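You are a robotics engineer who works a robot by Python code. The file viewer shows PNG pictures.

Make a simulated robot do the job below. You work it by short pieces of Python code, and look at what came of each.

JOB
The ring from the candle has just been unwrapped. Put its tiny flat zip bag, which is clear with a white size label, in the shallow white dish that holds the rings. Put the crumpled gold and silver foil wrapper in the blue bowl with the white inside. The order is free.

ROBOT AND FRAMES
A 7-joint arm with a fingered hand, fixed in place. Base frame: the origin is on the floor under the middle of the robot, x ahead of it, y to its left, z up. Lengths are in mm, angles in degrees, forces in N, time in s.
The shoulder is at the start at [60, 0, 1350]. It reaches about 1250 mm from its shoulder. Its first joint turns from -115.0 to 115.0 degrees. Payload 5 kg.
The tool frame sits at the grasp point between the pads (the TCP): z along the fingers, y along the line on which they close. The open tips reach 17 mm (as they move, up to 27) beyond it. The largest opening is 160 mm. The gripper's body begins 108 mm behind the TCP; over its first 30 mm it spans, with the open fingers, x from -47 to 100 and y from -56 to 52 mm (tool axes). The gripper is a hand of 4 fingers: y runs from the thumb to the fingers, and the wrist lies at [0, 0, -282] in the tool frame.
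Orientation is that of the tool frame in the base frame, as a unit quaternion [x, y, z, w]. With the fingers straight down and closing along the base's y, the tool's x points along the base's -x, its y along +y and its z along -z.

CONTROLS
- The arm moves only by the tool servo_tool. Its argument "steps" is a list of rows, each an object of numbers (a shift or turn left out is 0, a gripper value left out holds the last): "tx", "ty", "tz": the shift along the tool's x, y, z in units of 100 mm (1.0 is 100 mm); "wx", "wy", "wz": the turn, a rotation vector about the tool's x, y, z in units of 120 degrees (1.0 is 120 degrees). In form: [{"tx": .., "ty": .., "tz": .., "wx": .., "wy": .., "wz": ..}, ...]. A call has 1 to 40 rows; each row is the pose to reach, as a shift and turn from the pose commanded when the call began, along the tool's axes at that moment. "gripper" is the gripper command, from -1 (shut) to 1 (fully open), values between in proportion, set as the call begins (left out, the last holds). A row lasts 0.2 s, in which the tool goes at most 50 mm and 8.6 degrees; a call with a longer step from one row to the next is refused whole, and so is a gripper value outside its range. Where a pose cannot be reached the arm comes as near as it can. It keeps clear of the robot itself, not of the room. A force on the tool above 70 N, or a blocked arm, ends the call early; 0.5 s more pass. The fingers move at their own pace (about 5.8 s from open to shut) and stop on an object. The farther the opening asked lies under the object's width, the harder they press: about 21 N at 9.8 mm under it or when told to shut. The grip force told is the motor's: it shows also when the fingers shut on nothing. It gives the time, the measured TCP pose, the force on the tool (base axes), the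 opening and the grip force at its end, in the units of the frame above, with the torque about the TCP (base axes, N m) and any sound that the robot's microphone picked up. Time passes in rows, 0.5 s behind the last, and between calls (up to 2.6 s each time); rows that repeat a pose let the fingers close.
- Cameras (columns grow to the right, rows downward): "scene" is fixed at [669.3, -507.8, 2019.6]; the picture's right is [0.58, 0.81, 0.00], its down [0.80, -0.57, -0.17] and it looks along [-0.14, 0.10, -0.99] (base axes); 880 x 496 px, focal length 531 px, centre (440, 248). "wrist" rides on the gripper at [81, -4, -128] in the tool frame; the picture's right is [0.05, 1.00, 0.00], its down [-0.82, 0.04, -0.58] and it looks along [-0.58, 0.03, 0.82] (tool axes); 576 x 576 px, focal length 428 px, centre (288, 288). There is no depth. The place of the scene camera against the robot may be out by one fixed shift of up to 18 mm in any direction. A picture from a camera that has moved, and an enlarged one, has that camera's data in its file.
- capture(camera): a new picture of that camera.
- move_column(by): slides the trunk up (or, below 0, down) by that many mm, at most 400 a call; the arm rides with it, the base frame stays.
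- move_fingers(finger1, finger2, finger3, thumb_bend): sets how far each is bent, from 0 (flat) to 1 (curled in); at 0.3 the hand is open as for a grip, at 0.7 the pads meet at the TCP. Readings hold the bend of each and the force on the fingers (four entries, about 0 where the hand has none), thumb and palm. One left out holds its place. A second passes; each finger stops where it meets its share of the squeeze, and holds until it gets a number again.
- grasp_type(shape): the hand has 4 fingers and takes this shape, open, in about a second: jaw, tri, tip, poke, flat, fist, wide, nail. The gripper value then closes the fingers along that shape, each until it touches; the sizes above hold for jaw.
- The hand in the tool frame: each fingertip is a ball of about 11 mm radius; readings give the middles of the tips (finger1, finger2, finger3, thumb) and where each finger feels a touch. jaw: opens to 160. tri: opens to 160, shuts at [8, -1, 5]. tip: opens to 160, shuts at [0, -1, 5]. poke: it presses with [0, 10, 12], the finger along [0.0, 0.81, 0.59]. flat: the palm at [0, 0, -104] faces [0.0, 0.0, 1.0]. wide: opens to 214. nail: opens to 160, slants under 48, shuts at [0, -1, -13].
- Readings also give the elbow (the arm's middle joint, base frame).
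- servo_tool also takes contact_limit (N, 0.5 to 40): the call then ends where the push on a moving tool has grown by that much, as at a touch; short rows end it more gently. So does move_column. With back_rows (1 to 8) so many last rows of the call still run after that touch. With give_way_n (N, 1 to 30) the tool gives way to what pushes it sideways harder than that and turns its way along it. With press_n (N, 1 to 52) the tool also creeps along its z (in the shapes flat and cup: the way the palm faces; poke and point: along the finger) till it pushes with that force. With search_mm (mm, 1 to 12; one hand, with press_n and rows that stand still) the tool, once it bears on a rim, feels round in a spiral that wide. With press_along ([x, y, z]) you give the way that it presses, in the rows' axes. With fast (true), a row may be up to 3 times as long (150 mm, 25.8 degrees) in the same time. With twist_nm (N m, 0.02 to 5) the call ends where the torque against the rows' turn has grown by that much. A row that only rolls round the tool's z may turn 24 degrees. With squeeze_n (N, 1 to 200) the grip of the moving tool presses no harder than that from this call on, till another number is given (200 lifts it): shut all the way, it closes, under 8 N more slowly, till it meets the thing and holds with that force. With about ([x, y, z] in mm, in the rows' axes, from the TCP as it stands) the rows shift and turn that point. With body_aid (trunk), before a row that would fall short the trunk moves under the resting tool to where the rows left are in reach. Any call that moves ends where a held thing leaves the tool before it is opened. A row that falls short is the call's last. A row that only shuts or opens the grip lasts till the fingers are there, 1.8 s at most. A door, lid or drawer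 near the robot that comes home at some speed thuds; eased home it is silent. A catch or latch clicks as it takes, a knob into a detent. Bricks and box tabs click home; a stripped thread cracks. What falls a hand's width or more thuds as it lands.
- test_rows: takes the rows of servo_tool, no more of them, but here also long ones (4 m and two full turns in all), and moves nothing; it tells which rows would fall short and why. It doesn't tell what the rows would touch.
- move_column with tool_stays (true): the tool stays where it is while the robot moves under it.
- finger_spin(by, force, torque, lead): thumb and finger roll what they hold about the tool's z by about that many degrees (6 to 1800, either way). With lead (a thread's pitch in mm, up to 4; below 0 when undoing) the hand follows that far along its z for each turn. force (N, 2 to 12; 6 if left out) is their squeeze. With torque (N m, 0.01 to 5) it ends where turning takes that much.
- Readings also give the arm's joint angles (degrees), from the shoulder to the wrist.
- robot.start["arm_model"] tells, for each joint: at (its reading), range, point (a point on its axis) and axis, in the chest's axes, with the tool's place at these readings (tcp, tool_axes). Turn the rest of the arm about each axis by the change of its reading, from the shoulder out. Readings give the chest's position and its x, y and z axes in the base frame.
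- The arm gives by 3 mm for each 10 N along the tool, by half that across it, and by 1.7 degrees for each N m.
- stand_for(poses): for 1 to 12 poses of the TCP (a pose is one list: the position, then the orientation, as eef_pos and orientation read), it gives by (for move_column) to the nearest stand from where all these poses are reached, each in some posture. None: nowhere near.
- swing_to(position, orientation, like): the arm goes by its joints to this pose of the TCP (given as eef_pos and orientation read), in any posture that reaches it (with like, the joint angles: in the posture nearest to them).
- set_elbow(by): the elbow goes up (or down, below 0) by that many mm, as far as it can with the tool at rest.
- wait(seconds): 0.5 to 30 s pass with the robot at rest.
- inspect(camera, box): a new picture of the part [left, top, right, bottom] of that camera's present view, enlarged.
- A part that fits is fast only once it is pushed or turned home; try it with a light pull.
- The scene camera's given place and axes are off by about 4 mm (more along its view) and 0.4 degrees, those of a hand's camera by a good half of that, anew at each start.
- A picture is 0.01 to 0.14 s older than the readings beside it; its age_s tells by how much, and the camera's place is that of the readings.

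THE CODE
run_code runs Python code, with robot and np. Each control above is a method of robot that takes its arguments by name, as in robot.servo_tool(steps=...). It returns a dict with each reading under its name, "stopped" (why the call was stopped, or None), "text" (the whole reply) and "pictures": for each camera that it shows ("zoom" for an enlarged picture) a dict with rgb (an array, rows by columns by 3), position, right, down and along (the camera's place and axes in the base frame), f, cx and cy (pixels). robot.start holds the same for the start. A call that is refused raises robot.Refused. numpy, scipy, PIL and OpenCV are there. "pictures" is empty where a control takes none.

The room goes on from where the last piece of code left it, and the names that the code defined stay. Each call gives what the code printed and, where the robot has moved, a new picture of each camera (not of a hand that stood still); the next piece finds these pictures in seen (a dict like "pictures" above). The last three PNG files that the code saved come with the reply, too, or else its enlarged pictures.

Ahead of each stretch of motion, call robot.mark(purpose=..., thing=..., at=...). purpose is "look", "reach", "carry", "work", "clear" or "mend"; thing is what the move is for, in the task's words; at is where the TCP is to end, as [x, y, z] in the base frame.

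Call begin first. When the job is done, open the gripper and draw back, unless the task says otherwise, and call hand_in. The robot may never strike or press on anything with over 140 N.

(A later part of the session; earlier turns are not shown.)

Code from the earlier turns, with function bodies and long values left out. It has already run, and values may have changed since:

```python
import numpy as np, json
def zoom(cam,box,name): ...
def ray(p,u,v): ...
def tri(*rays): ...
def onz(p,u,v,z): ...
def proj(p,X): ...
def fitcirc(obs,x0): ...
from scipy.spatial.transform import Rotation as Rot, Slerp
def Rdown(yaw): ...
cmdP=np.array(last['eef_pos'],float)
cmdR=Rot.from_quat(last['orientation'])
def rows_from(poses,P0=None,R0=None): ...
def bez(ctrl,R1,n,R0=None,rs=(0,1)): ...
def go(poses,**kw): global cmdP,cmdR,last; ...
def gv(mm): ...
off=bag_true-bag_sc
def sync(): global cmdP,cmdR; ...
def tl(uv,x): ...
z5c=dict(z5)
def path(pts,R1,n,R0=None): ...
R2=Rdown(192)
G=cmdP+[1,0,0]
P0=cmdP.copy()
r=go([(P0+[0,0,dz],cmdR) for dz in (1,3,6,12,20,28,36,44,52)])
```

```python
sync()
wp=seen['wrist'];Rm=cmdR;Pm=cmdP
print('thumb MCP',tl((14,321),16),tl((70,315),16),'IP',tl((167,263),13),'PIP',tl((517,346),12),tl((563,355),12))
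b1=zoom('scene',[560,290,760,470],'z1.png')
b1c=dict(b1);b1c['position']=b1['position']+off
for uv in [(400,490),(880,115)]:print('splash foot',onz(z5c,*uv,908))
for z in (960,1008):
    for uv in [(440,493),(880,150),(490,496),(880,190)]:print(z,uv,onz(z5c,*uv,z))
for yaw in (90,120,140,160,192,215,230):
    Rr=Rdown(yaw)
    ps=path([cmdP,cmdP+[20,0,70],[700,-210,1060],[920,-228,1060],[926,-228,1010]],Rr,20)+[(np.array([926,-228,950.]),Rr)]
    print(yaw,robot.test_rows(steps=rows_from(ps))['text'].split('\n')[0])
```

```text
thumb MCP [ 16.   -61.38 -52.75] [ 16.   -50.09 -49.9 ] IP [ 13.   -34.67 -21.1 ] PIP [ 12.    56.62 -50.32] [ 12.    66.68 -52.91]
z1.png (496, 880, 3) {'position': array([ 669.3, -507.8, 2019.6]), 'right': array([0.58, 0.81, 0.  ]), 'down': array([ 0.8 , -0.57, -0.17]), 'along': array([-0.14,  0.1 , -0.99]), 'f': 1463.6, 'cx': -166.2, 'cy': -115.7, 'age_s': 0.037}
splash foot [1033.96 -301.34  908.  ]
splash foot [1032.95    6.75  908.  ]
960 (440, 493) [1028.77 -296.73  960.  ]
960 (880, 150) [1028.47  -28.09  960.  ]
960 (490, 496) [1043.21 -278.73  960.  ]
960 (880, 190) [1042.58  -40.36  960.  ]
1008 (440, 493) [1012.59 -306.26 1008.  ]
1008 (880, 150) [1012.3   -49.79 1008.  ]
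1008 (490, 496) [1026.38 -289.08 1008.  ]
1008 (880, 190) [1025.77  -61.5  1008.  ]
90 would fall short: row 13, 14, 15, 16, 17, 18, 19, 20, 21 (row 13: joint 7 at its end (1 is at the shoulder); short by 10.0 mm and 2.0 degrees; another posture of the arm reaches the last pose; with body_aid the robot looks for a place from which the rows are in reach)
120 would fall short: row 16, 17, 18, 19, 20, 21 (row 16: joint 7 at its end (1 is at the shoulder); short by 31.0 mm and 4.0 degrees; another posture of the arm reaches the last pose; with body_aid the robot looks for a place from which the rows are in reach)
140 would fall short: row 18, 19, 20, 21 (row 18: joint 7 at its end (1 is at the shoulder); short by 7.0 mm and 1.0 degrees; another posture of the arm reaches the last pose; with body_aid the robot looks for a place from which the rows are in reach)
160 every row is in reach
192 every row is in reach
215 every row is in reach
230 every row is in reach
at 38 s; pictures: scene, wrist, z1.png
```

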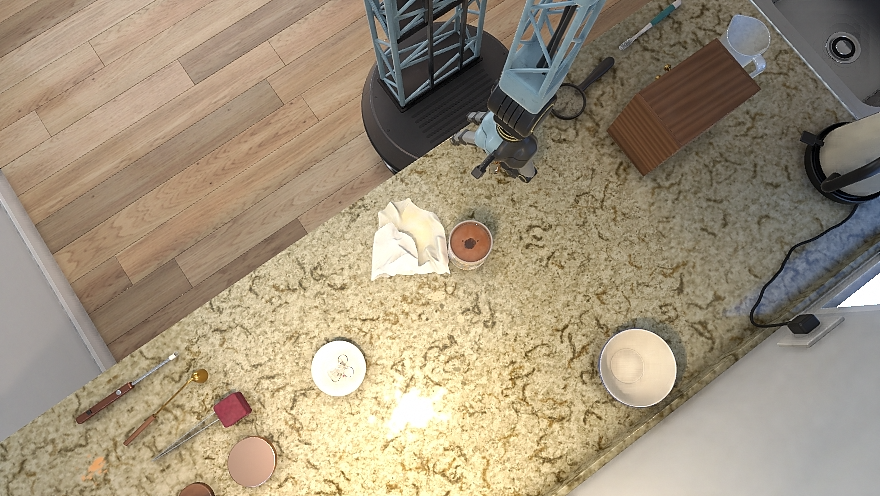

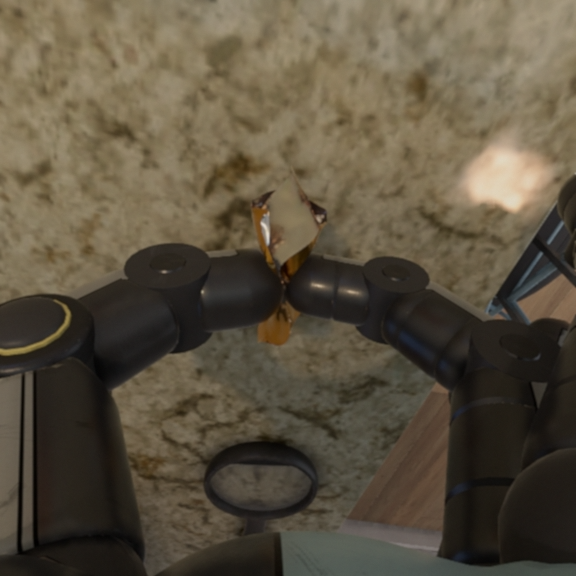

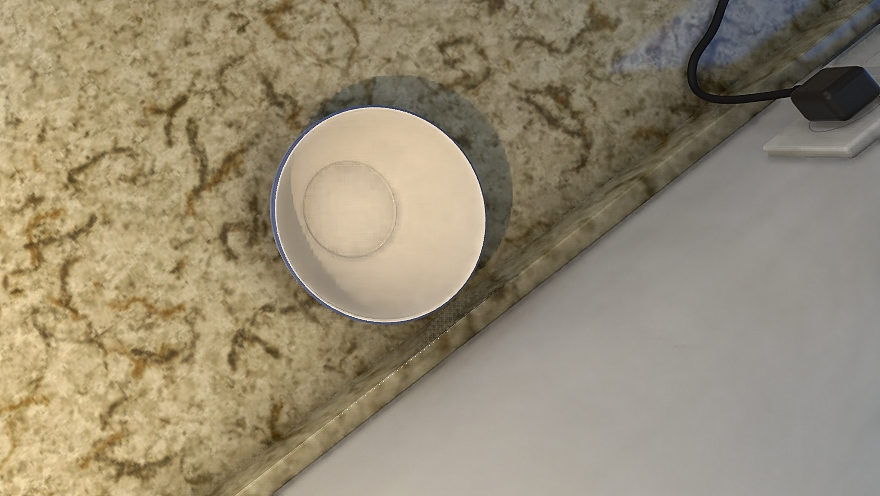

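```python
R3=Rot.from_euler('y',-8,degrees=True)*Rdown(222)
B=np.array([932,-231,1010.])
ps=path([cmdP,cmdP+[10,0,70],[690,-205,1065],B+[-25,0,50],B],R3,21)
t=robot.test_rows(steps=rows_from(ps+[(B-[0,0,65],R3)]))['text'];print(t)
if t.startswith('every'):
    robot.mark(purpose='carry',thing='crumpled gold and silver foil wrapper',at=[934,-230,950])
    r=go(ps)
    wb=robot.capture(camera='wrist')['pictures']['wrist']
```

```text
every row is in reach
fingertips at the last pose, as now bent (base frame): [[879.0, -319.0, 934.0], [925.0, -235.0, 953.0], [833.0, -280.0, 930.0], [941.0, -220.0, 958.0]]
time: 42.6
eef_pos: [933.0, -227.4, 1007.6]
orientation: [0.911, -0.407, 0.065, -0.029]
force: [-0.7, 0.6, 0.4]
wrist_torque: [0.01, 0.02, 0.01]
opening: 0.0
finger_force: 4.3
shape: nail
bend: [0.23, 0.75, 0.14, 0.86]
finger forces: [0.0, 0.1, 0.0, 0.0, 0.0, 0.1]
fingertips: [[29.7, 100.3, 2.3], [0.3, 8.4, -10.8], [-29.7, 108.1, -1.1], [0.4, -14.1, -14.1]]
joint angles: [3.5, 66.6, -24.2, 62.5, 32.2, 49.1, 105.4]
elbow: [535.5, -48.0, 1512.1]
joints allow a turn about the tool's z of: [80.0, -320.0]
trunk travel left (down, up): [-705.0, 285.0]
chest position: [0.3, 0.5, 1349.8]
chest axes: [[1.0, 0.0, -0.0001], [0.0, 1.0, -0.0001], [0.0001, 0.0001, 1.0]]
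at 43 s; pictures: scene, wrist
```

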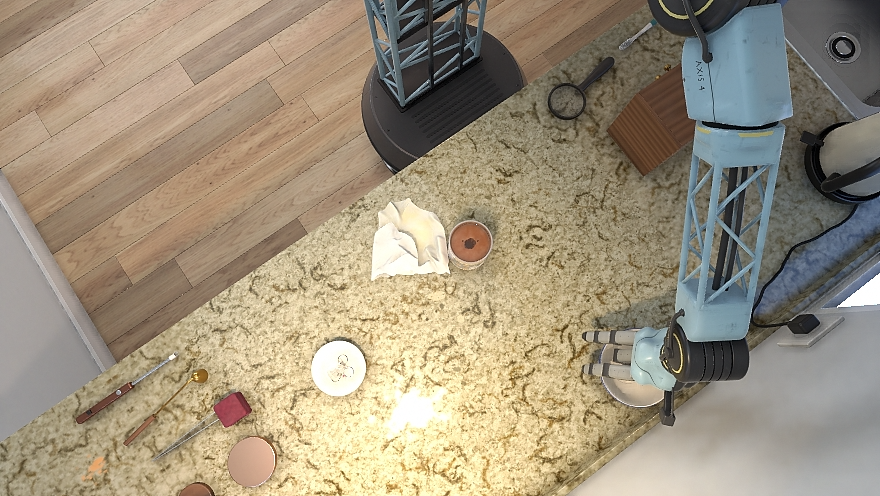

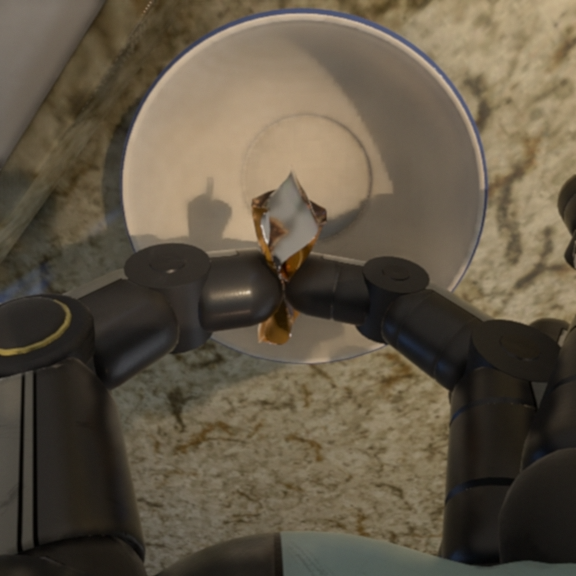

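```python
sync()
rimw=[(122,180),(305,9),(488,185),(305,364),(180,54),(430,58)]
rims=[(281,235),(435,75),(602,245),(445,405)]
bc,e=fitcirc([(wb,rimw),(z5c,rims)],[935,-228,976,74]);print(bc,e)
print('floor',tri(ray(wb,307,176),ray(z5c,396,231)))
for z in (980,1008):print(z,onz(wb,105,0,z),onz(wb,0,168,z),onz(wb,152,3,z),onz(wb,0,232,z))
th=np.linspace(0,2*np.pi,360)
rimP=np.c_[bc[0]+(bc[3]-1.5)*np.cos(th),bc[1]+(bc[3]-1.5)*np.sin(th),np.full(360,bc[2])]
def chains(o):
    s=o/40
    L=lambda a,b:np.array(a)*(1-s)+np.array(b)*s
    return {'f2':([L((0,8.4,-11),(0,30.5,-11.6)),L((0,31,-19.6),(0,52,-23)),L((0,56,-51),(0,70,-58))],13),
            'th':([L((0,-14,-14),(0,-33,-13.7)),L((0,-36,-22),(0,-54,-24)),L((0,-62,-53),(0,-76,-58))],17),
            'f1':([np.array((30,100,2)),np.array((30,90,-22)),np.array((30,72,-60))],13),
            'f3':([np.array((-30,100,2)),np.array((-30,90,-22)),np.array((-30,72,-60))],13)}
def clear(P,R,o):
    out={}
    for k,(c,rad) in chains(o).items():
        pts=np.vstack([np.linspace(c[i],c[i+1],12) for i in range(2)])
        W=P+R.apply(pts);out[k]=round(float(np.min(np.linalg.norm(W[:,None]-rimP[None],axis=2))-rad-1.5),1)
    return out
yd=Rdown(222).apply([0,1,0])
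for z in (960,955,950):
    for dy in (0,-3):
        P=np.r_[bc[:2],z]+yd*dy+[2,0,0]
        print(z,dy,P,clear(P,R3,0),clear(P,R3,24))
```

```text
[ 934.88 -230.06  976.96   74.51] 2.026686348264832
floor (array([ 936.02, -229.99,  912.3 ]), [np.float64(3.123027738354192), np.float64(3.1230277383541893)])
980 [1034.65 -239.92  980.  ] [1034.75 -159.58  980.  ] [1022.75 -250.56  980.  ] [1021.72 -132.55  980.  ]
1008 [1023.74 -247.69 1008.  ] [1023.83 -181.1  1008.  ] [1013.88 -256.5  1008.  ] [1013.03 -158.69 1008.  ]
960 0 [ 936.88 -230.06  960.  ] {'f2': 14.6, 'th': 17.7, 'f1': 5.8, 'f3': 4.6} {'f2': 8.3, 'th': 10.6, 'f1': 5.8, 'f3': 4.6}
960 -3 [ 939.11 -228.05  960.  ] {'f2': 16.7, 'th': 15.3, 'f1': 3.1, 'f3': 1.8} {'f2': 10.7, 'th': 8.0, 'f1': 3.1, 'f3': 1.8}
955 0 [ 936.88 -230.06  955.  ] {'f2': 11.1, 'th': 14.9, 'f1': 4.1, 'f3': 3.1} {'f2': 5.2, 'th': 8.2, 'f1': 4.1, 'f3': 3.1}
955 -3 [ 939.11 -228.05  955.  ] {'f2': 13.2, 'th': 12.5, 'f1': 1.4, 'f3': 0.4} {'f2': 7.6, 'th': 5.5, 'f1': 1.4, 'f3': 0.4}
950 0 [ 936.88 -230.06  950.  ] {'f2': 7.6, 'th': 12.1, 'f1': 2.3, 'f3': 1.6} {'f2': 2.1, 'th': 5.7, 'f1': 2.3, 'f3': 1.6}
950 -3 [ 939.11 -228.05  950.  ] {'f2': 9.7, 'th': 9.6, 'f1': -0.3, 'f3': -1.0} {'f2': 4.5, 'th': 3.0, 'f1': -0.3, 'f3': -1.0}
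at 43 s; pictures: none, as the robot has not moved
```

```python
P=np.r_[bc[:2],958]+yd*2+[2,0,0];print(P,clear(P,R3,0),clear(P,R3,26))
robot.mark(purpose='carry',thing='crumpled gold and silver foil wrapper',at=[float(v) for v in P])
r=go(bez([cmdP,P+[0,0,28],P],R3,8),contact_limit=3)
if not r['stopped']:
    robot.mark(purpose='clear',thing='crumpled gold and silver foil wrapper',at=[float(v) for v in P])
    r=go([(cmdP,cmdR)]*2,gripper=gv(26))
```

```text
[ 935.39 -231.4   958.  ] {'f2': 11.8, 'th': 18.2, 'f1': 6.8, 'f3': 5.7} {'f2': 4.8, 'th': 10.7, 'f1': 6.8, 'f3': 5.7}
time: 45.9
eef_pos: [934.8, -232.8, 957.5]
orientation: [0.913, -0.403, 0.064, -0.029]
force: [0.3, 0.5, 0.2]
wrist_torque: [-0.02, -0.03, -0.01]
opening: 0.0
finger_force: 5.1
shape: nail
bend: [0.23, 0.75, 0.14, 0.86]
finger forces: [0.0, 0.0, 0.1, 0.1, 0.0, 0.0]
fingertips: [[29.7, 100.3, 2.3], [0.3, 8.4, -10.8], [-29.7, 108.1, -1.1], [0.4, -14.1, -14.1]]
joint angles: [4.6, 70.7, -23.1, 60.2, 32.7, 47.0, 104.6]
elbow: [543.7, -55.5, 1477.9]
joints allow a turn about the tool's z of: [80.0, -320.0]
trunk travel left (down, up): [-705.0, 285.0]
chest position: [0.4, 0.4, 1349.8]
chest axes: [[1.0, 0.0, -0.0001], [0.0, 1.0, 0.0], [0.0001, 0.0, 1.0]]
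time: 47.3
eef_pos: [934.8, -232.8, 957.5]
orientation: [0.913, -0.403, 0.064, -0.029]
force: [0.5, -0.7, 0.0]
mean force: [0.01, 0.02, 0.04]
wrist_torque: [0.03, 0.0, 0.04]
opening: 25.2
finger_force: 0.1
shape: nail
bend: [0.01, 0.69, 0.01, 0.54]
finger forces: [0.0, 0.0, 0.0, 0.0, 0.0, 0.0]
fingertips: [[29.9, 124.3, -14.1], [0.2, 24.7, -11.2], [-29.4, 125.3, -15.0], [-0.2, -26.0, -14.2]]
joint angles: [4.6, 70.7, -23.1, 60.2, 32.7, 47.0, 104.6]
elbow: [543.7, -55.5, 1477.9]
joints allow a turn about the tool's z of: [80.0, -320.0]
trunk travel left (down, up): [-705.0, 285.0]
chest position: [0.4, 0.4, 1349.8]
chest axes: [[1.0, 0.0, -0.0001], [0.0, 1.0, 0.0], [0.0001, 0.0, 1.0]]
at 47 s; pictures: scene, wrist
```

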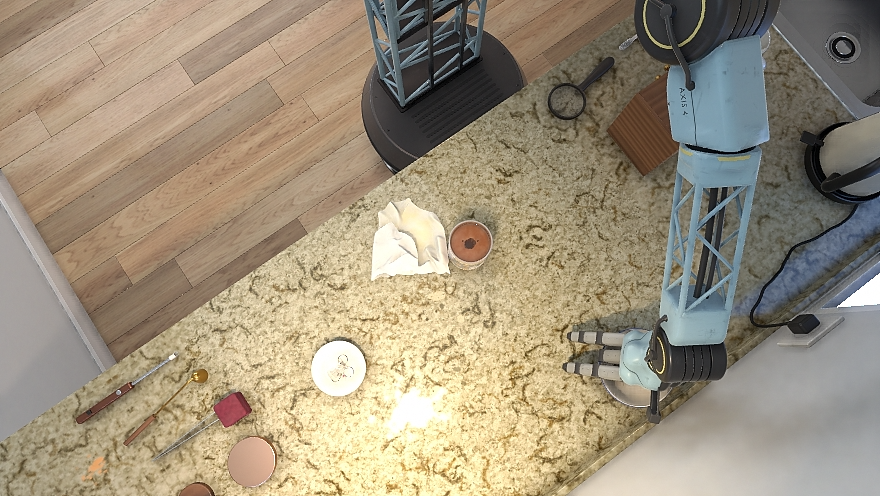

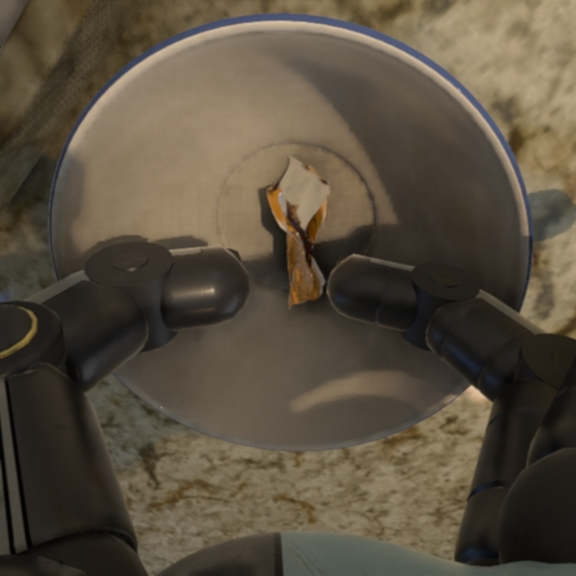

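```python
E=np.array([760,-200,1150.])
robot.mark(purpose='clear',thing='crumpled gold and silver foil wrapper',at=[760,-200,1150])
r=go(bez([cmdP,cmdP+[0,0,45],cmdP+[-15,0,75]],R3,5))
r=go(bez([cmdP,cmdP+[-40,5,70],E],R3,10),gripper=1)
e1=zoom('scene',[578,310,698,430],'z1.png')
e2=zoom('scene',[299,328,379,408],'z2.png')
```

```text
time: 48.7
eef_pos: [922.0, -233.4, 1036.5]
orientation: [0.913, -0.403, 0.065, -0.029]
force: [0.3, 0.0, 0.8]
wrist_torque: [-0.03, -0.02, 0.0]
opening: 25.2
finger_force: 0.0
shape: nail
bend: [0.01, 0.69, 0.01, 0.54]
finger forces: [0.0, 0.0, 0.1, 0.0, 0.0, 0.0]
fingertips: [[29.9, 124.3, -14.1], [0.2, 24.7, -11.2], [-29.4, 125.3, -15.0], [-0.2, -26.0, -14.2]]
joint angles: [3.6, 63.5, -24.2, 65.3, 31.6, 49.4, 104.2]
elbow: [521.4, -47.9, 1536.8]
joints allow a turn about the tool's z of: [80.0, -320.0]
trunk travel left (down, up): [-705.0, 285.0]
chest position: [0.2, 0.3, 1349.8]
chest axes: [[1.0, 0.0, 0.0], [0.0, 1.0, 0.0001], [0.0, -0.0001, 1.0]]
time: 51.0
eef_pos: [759.3, -202.1, 1150.4]
orientation: [0.913, -0.403, 0.063, -0.026]
force: [-0.6, 0.8, 0.4]
wrist_torque: [0.01, -0.01, 0.04]
opening: 159.9
finger_force: 0.1
shape: nail
bend: [0.01, 0.3, 0.01, 0.3]
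finger forces: [0.1, 0.1, 0.0, 0.0, 0.1, 0.0]
fingertips: [[29.9, 124.3, -14.1], [0.3, 91.1, 6.6], [-29.4, 125.3, -15.0], [0.2, -92.0, 3.7]]
joint angles: [-2.3, 39.6, -26.6, 98.1, 29.2, 41.3, 98.4]
elbow: [408.0, -8.3, 1710.2]
joints allow a turn about the tool's z of: [100.0, -340.0]
trunk travel left (down, up): [-705.0, 285.0]
chest position: [0.2, 0.4, 1349.8]
chest axes: [[1.0, 0.0, 0.0], [0.0, 1.0, 0.0], [0.0, 0.0, 1.0]]
z1.png (496, 880, 3) {'position': array([ 669.3, -507.8, 2019.6]), 'right': array([0.58, 0.81, 0.  ]), 'down': array([ 0.8 , -0.57, -0.17]), 'along': array([-0.14,  0.1 , -0.99]), 'f': 2195.4, 'cx': -378.4, 'cy': -256.3, 'age_s': 0.023}
z2.png (496, 880, 3) {'position': array([ 669.3, -507.8, 2019.6]), 'right': array([0.58, 0.81, 0.  ]), 'down': array([ 0.8 , -0.57, -0.17]), 'along': array([-0.14,  0.1 , -0.99]), 'f': 3293.2, 'cx': 1066.2, 'cy': -496.0, 'age_s': 0.023}
at 51 s; pictures: scene, wrist, z1.png, z2.png
```

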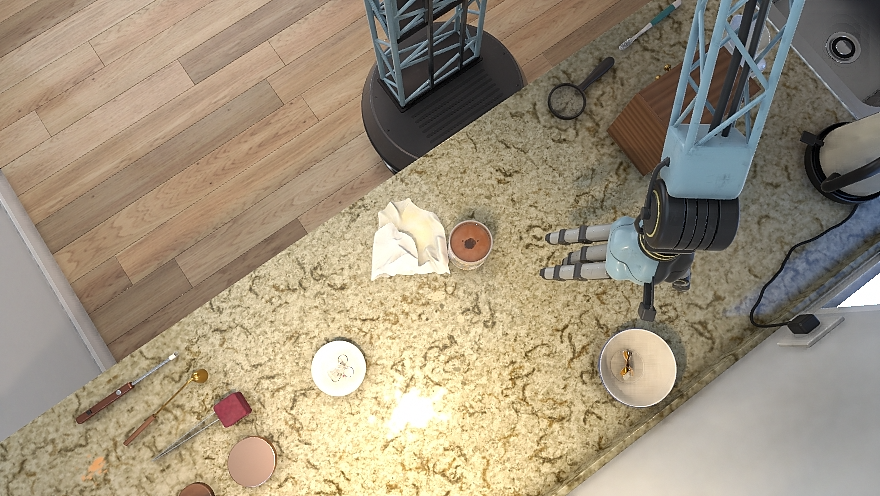

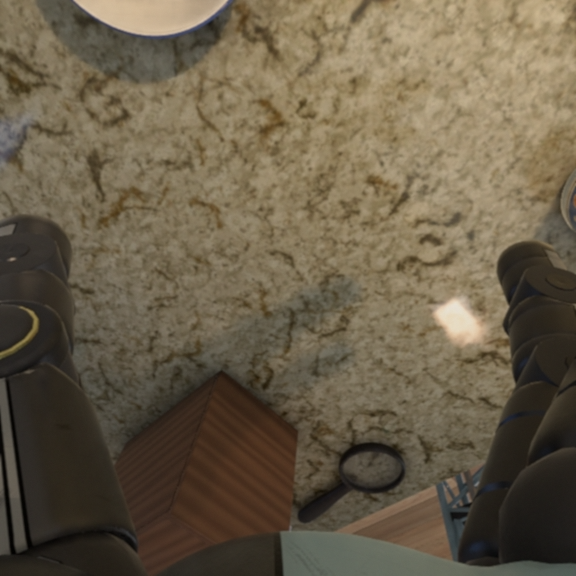

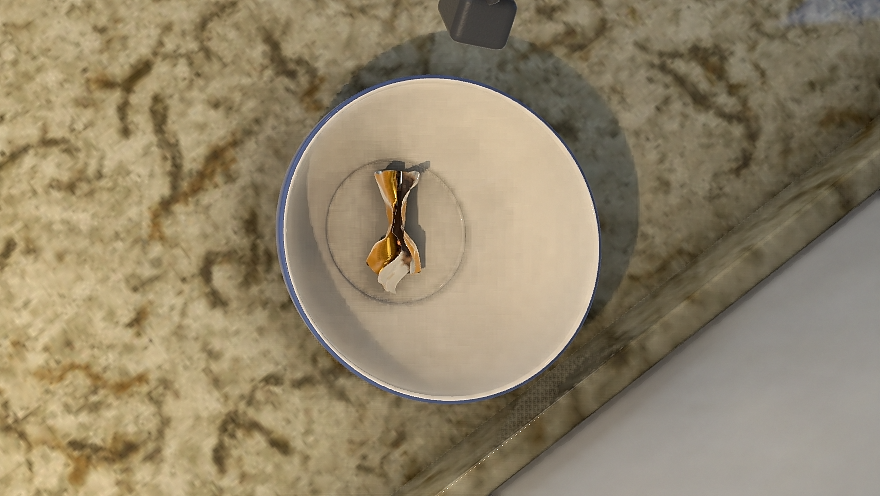

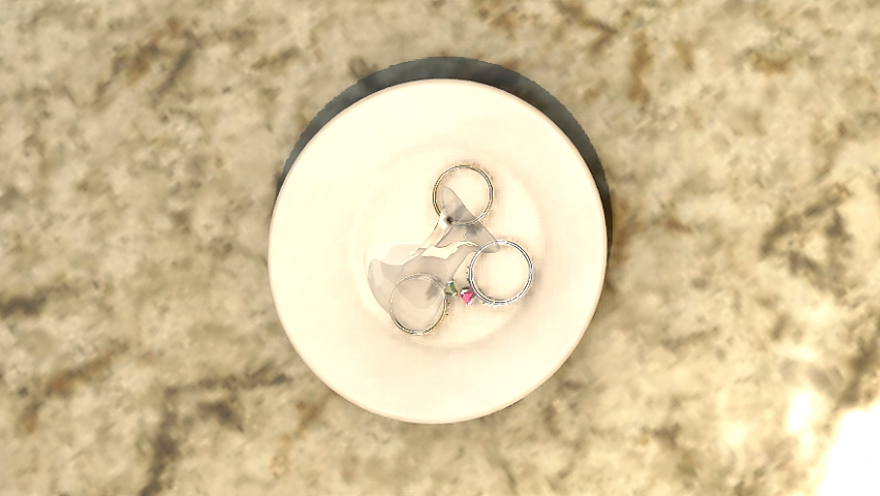

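Request:
hand_in()

```text
Handed in.
```

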